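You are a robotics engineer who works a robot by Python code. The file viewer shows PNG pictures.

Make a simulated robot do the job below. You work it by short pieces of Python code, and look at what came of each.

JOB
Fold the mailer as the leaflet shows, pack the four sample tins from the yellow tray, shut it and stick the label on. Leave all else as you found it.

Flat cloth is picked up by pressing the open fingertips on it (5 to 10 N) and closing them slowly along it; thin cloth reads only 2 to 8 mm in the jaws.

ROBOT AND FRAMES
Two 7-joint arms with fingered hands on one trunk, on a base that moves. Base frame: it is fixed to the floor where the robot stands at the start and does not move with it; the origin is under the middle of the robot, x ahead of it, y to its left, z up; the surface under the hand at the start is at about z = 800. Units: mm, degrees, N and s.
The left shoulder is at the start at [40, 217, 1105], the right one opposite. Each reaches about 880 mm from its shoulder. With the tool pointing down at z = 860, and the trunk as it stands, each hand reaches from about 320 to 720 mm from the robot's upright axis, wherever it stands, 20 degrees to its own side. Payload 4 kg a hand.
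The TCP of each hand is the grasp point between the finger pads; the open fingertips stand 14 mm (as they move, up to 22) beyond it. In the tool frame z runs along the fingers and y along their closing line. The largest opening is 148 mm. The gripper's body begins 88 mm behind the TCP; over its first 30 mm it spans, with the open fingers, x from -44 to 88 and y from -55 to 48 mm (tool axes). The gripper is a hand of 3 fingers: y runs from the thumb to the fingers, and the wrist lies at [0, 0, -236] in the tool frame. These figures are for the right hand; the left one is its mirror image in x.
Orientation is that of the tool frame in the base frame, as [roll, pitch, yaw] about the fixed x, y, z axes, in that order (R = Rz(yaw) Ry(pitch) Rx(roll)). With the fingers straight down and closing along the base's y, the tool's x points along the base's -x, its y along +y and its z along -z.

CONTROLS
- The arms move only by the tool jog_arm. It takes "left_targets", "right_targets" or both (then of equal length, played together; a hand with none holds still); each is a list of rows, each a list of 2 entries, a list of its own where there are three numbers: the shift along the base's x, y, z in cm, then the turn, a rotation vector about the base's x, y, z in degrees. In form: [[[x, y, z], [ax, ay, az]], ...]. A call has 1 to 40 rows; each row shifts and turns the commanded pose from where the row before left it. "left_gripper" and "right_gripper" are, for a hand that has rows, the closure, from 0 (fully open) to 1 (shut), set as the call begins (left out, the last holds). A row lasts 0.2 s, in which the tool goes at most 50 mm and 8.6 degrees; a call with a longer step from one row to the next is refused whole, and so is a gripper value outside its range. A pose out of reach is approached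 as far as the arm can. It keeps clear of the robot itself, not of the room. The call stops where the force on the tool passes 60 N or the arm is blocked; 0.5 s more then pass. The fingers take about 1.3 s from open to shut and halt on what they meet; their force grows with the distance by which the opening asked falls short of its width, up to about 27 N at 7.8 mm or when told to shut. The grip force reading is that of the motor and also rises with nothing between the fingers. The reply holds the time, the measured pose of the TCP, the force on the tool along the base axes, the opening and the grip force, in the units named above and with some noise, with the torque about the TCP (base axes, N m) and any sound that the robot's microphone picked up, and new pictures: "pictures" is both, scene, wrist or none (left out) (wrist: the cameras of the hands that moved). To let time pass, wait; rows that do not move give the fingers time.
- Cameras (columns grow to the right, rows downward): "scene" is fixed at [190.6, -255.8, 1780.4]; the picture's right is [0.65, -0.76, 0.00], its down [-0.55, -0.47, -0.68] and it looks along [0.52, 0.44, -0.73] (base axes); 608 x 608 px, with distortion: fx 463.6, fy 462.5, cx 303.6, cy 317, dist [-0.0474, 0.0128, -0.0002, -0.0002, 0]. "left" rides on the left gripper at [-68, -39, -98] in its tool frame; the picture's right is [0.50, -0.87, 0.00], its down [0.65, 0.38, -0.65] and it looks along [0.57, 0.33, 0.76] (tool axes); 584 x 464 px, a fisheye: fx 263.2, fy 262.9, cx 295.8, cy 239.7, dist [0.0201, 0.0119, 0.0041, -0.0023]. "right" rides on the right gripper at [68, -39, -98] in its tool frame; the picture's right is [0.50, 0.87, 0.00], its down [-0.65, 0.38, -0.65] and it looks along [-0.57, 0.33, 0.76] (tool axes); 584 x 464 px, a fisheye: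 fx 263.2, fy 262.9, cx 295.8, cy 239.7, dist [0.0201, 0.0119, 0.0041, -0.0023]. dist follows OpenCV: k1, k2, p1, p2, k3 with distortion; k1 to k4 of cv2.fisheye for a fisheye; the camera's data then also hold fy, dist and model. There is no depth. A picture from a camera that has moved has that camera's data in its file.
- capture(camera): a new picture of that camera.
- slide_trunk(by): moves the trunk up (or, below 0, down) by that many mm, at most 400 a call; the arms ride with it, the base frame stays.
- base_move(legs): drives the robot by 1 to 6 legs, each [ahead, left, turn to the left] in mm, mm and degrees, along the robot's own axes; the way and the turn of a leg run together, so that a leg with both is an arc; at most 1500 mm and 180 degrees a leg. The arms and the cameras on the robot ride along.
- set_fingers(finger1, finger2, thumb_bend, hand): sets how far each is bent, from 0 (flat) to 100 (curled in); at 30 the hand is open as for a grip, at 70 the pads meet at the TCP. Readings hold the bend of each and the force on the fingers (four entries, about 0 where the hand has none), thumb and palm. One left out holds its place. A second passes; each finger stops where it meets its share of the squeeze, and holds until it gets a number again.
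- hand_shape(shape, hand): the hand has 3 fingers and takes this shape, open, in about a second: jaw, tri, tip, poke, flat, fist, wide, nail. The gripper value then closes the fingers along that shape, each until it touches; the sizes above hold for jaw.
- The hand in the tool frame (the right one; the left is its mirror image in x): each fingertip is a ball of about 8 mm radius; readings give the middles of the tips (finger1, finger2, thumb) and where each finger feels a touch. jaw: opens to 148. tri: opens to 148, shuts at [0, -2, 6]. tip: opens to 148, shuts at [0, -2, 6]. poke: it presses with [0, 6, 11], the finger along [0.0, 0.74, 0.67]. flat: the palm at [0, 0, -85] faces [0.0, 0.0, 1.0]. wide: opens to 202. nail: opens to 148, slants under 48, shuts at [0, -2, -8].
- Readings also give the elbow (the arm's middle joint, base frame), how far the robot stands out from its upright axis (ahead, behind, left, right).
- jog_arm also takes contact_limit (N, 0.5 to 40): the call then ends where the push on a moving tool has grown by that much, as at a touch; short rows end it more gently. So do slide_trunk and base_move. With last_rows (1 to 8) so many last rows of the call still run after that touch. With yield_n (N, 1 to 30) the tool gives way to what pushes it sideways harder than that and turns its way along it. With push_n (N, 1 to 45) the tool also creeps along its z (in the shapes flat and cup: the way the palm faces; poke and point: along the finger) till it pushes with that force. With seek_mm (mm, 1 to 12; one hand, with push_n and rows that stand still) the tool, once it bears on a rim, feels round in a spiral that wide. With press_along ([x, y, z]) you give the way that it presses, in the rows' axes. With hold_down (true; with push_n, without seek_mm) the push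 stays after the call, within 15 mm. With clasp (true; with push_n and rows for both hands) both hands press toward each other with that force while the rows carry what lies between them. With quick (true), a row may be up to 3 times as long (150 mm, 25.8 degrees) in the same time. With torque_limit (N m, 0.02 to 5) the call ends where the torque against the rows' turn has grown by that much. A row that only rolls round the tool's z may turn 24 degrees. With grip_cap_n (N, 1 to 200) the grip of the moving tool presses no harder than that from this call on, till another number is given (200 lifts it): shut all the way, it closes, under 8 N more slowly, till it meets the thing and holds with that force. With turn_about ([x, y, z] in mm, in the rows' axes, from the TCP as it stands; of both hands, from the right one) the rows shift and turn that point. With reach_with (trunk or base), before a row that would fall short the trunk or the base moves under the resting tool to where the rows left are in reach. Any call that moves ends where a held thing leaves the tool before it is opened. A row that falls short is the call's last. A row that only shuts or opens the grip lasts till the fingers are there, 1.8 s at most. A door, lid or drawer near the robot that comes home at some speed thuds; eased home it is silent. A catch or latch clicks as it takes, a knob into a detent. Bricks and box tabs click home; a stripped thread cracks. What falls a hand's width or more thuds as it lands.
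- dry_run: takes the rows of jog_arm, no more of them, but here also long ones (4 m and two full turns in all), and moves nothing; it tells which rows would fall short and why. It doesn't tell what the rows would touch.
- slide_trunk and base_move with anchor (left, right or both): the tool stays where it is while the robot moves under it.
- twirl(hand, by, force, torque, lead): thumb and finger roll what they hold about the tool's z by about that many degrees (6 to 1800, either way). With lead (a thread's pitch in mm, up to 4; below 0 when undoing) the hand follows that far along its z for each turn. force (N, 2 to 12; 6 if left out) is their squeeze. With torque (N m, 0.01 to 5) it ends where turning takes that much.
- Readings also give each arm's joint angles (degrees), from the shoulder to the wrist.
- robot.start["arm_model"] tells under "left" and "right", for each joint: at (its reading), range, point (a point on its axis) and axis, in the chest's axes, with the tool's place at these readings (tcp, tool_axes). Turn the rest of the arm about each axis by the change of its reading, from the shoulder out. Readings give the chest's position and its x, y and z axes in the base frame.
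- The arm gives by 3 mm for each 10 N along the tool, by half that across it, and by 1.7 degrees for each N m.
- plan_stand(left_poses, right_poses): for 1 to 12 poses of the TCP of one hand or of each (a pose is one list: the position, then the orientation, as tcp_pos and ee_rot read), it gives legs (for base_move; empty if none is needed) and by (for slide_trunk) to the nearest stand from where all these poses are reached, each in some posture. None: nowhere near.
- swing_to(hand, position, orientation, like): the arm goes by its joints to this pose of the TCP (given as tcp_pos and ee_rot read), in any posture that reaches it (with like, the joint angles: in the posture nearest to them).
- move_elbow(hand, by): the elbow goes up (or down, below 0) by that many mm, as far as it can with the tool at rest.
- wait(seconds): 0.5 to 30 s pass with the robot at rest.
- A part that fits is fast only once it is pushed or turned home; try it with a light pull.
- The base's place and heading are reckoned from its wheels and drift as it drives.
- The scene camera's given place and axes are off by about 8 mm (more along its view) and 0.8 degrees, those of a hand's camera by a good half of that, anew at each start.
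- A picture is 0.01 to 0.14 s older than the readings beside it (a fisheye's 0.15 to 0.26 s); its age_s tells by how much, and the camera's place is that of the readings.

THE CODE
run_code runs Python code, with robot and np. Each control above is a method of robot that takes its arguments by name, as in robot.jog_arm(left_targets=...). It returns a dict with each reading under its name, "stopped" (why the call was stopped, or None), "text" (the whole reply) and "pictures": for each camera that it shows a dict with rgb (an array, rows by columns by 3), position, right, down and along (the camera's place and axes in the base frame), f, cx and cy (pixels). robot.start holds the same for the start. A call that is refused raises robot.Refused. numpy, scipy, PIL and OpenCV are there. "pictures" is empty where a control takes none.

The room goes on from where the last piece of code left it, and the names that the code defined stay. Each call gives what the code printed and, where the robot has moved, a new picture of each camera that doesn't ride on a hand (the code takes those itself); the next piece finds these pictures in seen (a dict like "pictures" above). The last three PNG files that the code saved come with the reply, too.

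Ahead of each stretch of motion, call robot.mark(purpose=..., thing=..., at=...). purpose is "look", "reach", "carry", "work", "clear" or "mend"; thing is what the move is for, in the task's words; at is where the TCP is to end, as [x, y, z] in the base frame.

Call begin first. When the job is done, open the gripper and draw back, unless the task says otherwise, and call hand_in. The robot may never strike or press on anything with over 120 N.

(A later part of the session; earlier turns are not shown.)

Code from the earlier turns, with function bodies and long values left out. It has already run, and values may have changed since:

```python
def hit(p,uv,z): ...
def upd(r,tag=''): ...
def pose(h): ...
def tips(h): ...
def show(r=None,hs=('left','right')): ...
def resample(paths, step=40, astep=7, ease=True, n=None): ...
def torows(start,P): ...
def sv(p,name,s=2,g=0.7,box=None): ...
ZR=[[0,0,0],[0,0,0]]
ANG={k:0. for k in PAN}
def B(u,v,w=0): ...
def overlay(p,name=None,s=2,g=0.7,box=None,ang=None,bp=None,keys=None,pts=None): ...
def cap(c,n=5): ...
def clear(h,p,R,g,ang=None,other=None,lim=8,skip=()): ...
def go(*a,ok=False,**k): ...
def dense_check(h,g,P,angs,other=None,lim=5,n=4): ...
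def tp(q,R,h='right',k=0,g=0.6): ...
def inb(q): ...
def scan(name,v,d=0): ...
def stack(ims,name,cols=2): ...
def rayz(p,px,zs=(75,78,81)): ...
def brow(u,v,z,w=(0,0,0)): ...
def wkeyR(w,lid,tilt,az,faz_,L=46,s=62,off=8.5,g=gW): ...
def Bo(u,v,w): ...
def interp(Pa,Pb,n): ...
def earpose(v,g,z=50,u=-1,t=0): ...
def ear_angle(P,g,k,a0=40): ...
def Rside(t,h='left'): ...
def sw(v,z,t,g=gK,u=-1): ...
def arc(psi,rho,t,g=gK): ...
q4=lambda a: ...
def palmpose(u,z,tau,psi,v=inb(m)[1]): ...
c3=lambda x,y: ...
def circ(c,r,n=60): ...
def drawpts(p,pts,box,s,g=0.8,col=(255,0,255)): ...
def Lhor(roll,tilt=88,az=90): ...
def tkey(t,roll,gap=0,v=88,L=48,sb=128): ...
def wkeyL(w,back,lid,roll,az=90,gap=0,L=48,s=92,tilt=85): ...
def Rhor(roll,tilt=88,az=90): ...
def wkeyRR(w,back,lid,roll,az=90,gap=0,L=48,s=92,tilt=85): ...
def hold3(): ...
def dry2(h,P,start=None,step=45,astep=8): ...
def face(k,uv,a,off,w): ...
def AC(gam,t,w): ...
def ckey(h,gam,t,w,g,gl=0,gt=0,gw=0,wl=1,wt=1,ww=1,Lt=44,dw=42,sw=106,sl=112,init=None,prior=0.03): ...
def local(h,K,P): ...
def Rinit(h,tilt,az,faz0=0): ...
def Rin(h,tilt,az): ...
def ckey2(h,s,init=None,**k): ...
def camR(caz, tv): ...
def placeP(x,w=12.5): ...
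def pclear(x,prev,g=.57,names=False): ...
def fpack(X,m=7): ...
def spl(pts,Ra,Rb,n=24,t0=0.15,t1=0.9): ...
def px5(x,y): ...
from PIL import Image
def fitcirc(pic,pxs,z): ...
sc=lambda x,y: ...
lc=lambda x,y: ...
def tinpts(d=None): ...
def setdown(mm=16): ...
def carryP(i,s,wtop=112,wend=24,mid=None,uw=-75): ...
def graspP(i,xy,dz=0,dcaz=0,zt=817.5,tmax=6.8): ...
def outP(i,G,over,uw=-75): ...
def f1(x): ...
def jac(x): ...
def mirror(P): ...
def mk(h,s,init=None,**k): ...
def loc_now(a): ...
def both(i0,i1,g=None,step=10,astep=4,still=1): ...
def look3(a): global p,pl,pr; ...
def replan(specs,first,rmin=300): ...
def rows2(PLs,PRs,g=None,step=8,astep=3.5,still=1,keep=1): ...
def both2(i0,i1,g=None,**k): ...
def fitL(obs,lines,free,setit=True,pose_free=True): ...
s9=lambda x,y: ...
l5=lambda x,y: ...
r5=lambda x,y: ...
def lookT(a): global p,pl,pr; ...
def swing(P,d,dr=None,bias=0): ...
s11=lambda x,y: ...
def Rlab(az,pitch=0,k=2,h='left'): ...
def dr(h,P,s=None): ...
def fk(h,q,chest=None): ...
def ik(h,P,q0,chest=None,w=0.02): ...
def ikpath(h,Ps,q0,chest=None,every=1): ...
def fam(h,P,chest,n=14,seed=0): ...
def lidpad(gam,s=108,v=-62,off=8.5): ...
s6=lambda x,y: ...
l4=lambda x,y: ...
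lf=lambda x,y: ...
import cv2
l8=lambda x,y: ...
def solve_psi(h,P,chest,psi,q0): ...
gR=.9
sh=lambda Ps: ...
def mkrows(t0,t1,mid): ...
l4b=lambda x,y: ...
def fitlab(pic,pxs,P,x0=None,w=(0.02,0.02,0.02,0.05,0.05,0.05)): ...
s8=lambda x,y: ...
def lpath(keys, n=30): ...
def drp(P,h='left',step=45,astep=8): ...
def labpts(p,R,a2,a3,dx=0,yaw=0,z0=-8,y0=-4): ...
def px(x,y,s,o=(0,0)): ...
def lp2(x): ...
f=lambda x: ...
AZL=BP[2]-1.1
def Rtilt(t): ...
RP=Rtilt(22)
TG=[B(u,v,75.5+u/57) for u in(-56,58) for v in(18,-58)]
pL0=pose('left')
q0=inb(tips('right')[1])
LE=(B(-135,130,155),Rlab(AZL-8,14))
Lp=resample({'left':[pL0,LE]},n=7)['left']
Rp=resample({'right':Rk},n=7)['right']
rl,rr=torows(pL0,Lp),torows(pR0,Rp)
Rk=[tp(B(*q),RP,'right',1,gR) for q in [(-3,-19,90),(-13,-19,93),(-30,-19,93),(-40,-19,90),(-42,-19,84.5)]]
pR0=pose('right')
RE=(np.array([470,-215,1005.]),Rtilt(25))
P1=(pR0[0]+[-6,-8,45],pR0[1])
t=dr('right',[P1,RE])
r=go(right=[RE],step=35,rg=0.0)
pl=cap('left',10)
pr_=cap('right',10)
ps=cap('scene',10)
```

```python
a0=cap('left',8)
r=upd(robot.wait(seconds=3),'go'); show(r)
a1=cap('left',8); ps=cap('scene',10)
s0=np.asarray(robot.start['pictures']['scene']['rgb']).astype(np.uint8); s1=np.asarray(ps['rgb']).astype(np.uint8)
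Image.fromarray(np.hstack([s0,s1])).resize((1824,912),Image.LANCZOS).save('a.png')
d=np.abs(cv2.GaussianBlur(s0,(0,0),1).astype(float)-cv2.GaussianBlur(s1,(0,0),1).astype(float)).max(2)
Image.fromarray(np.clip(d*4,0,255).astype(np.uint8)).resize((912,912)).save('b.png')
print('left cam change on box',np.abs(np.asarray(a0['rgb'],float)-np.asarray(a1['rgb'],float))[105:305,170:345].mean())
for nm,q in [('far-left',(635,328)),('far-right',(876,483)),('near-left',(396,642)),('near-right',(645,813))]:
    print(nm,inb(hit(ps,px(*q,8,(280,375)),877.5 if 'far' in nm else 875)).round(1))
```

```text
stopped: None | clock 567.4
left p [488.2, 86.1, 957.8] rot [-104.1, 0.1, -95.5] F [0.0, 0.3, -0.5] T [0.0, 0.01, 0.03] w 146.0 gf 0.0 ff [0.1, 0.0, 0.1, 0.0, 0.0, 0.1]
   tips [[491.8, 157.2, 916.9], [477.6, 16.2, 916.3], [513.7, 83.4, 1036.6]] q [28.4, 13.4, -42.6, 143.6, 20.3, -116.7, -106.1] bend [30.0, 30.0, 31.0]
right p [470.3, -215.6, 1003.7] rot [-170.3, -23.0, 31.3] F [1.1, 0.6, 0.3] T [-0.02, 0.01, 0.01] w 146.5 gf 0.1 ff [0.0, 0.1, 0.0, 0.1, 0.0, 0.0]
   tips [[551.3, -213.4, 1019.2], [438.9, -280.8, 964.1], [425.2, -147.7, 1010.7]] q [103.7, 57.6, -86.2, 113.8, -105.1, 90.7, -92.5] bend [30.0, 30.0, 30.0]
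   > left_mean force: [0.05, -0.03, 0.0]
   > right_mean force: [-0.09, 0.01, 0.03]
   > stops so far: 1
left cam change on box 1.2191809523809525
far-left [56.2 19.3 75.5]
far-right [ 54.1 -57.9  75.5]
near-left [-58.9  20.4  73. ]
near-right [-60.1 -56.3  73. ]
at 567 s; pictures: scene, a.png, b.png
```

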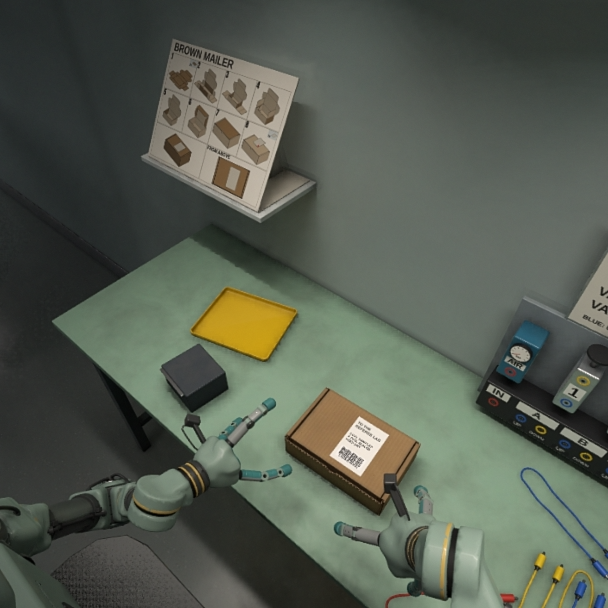

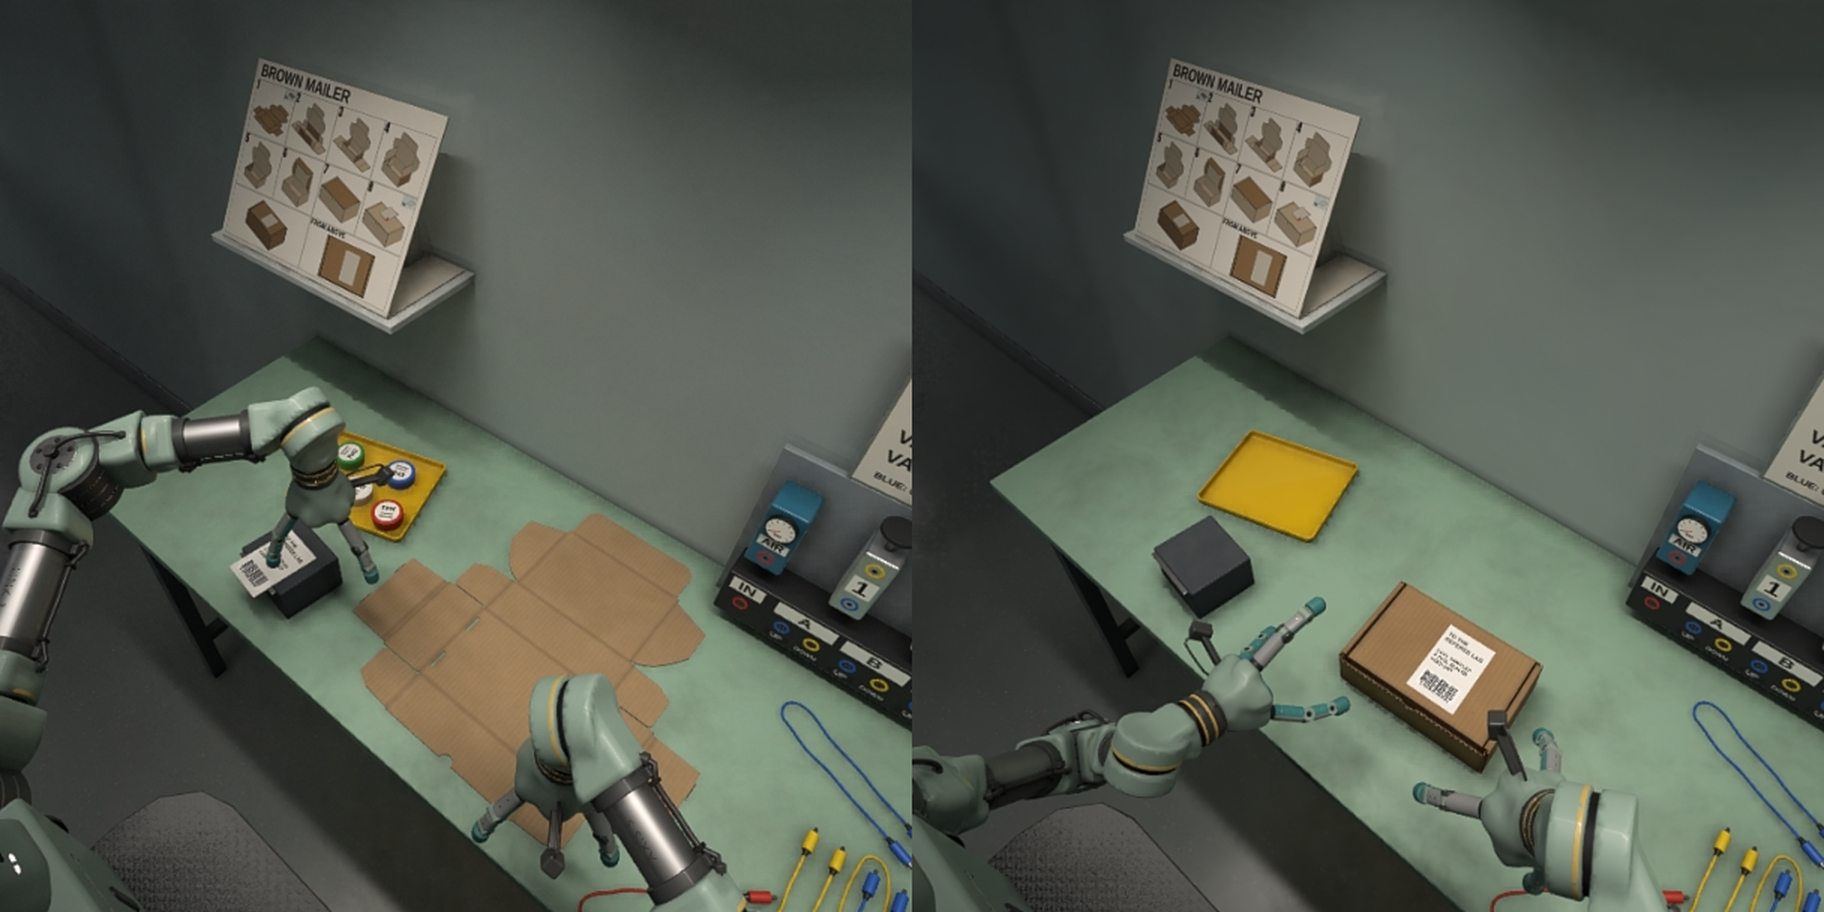

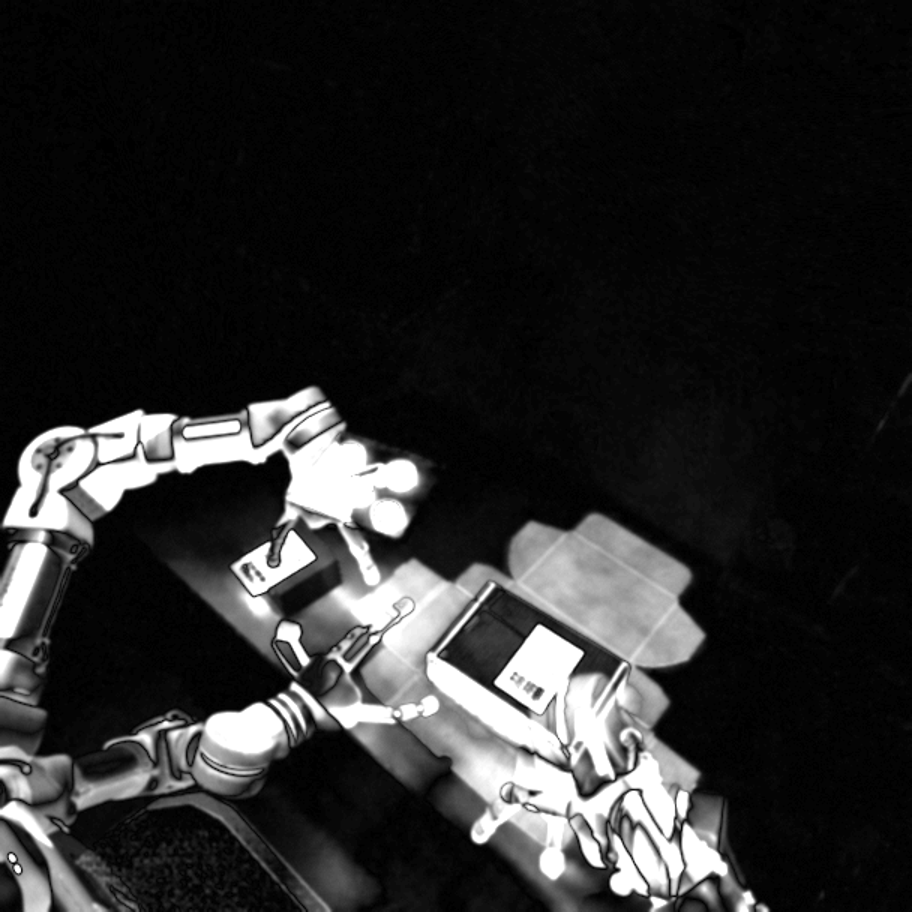

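Request:
hand_in()

```text
Handed in.
```

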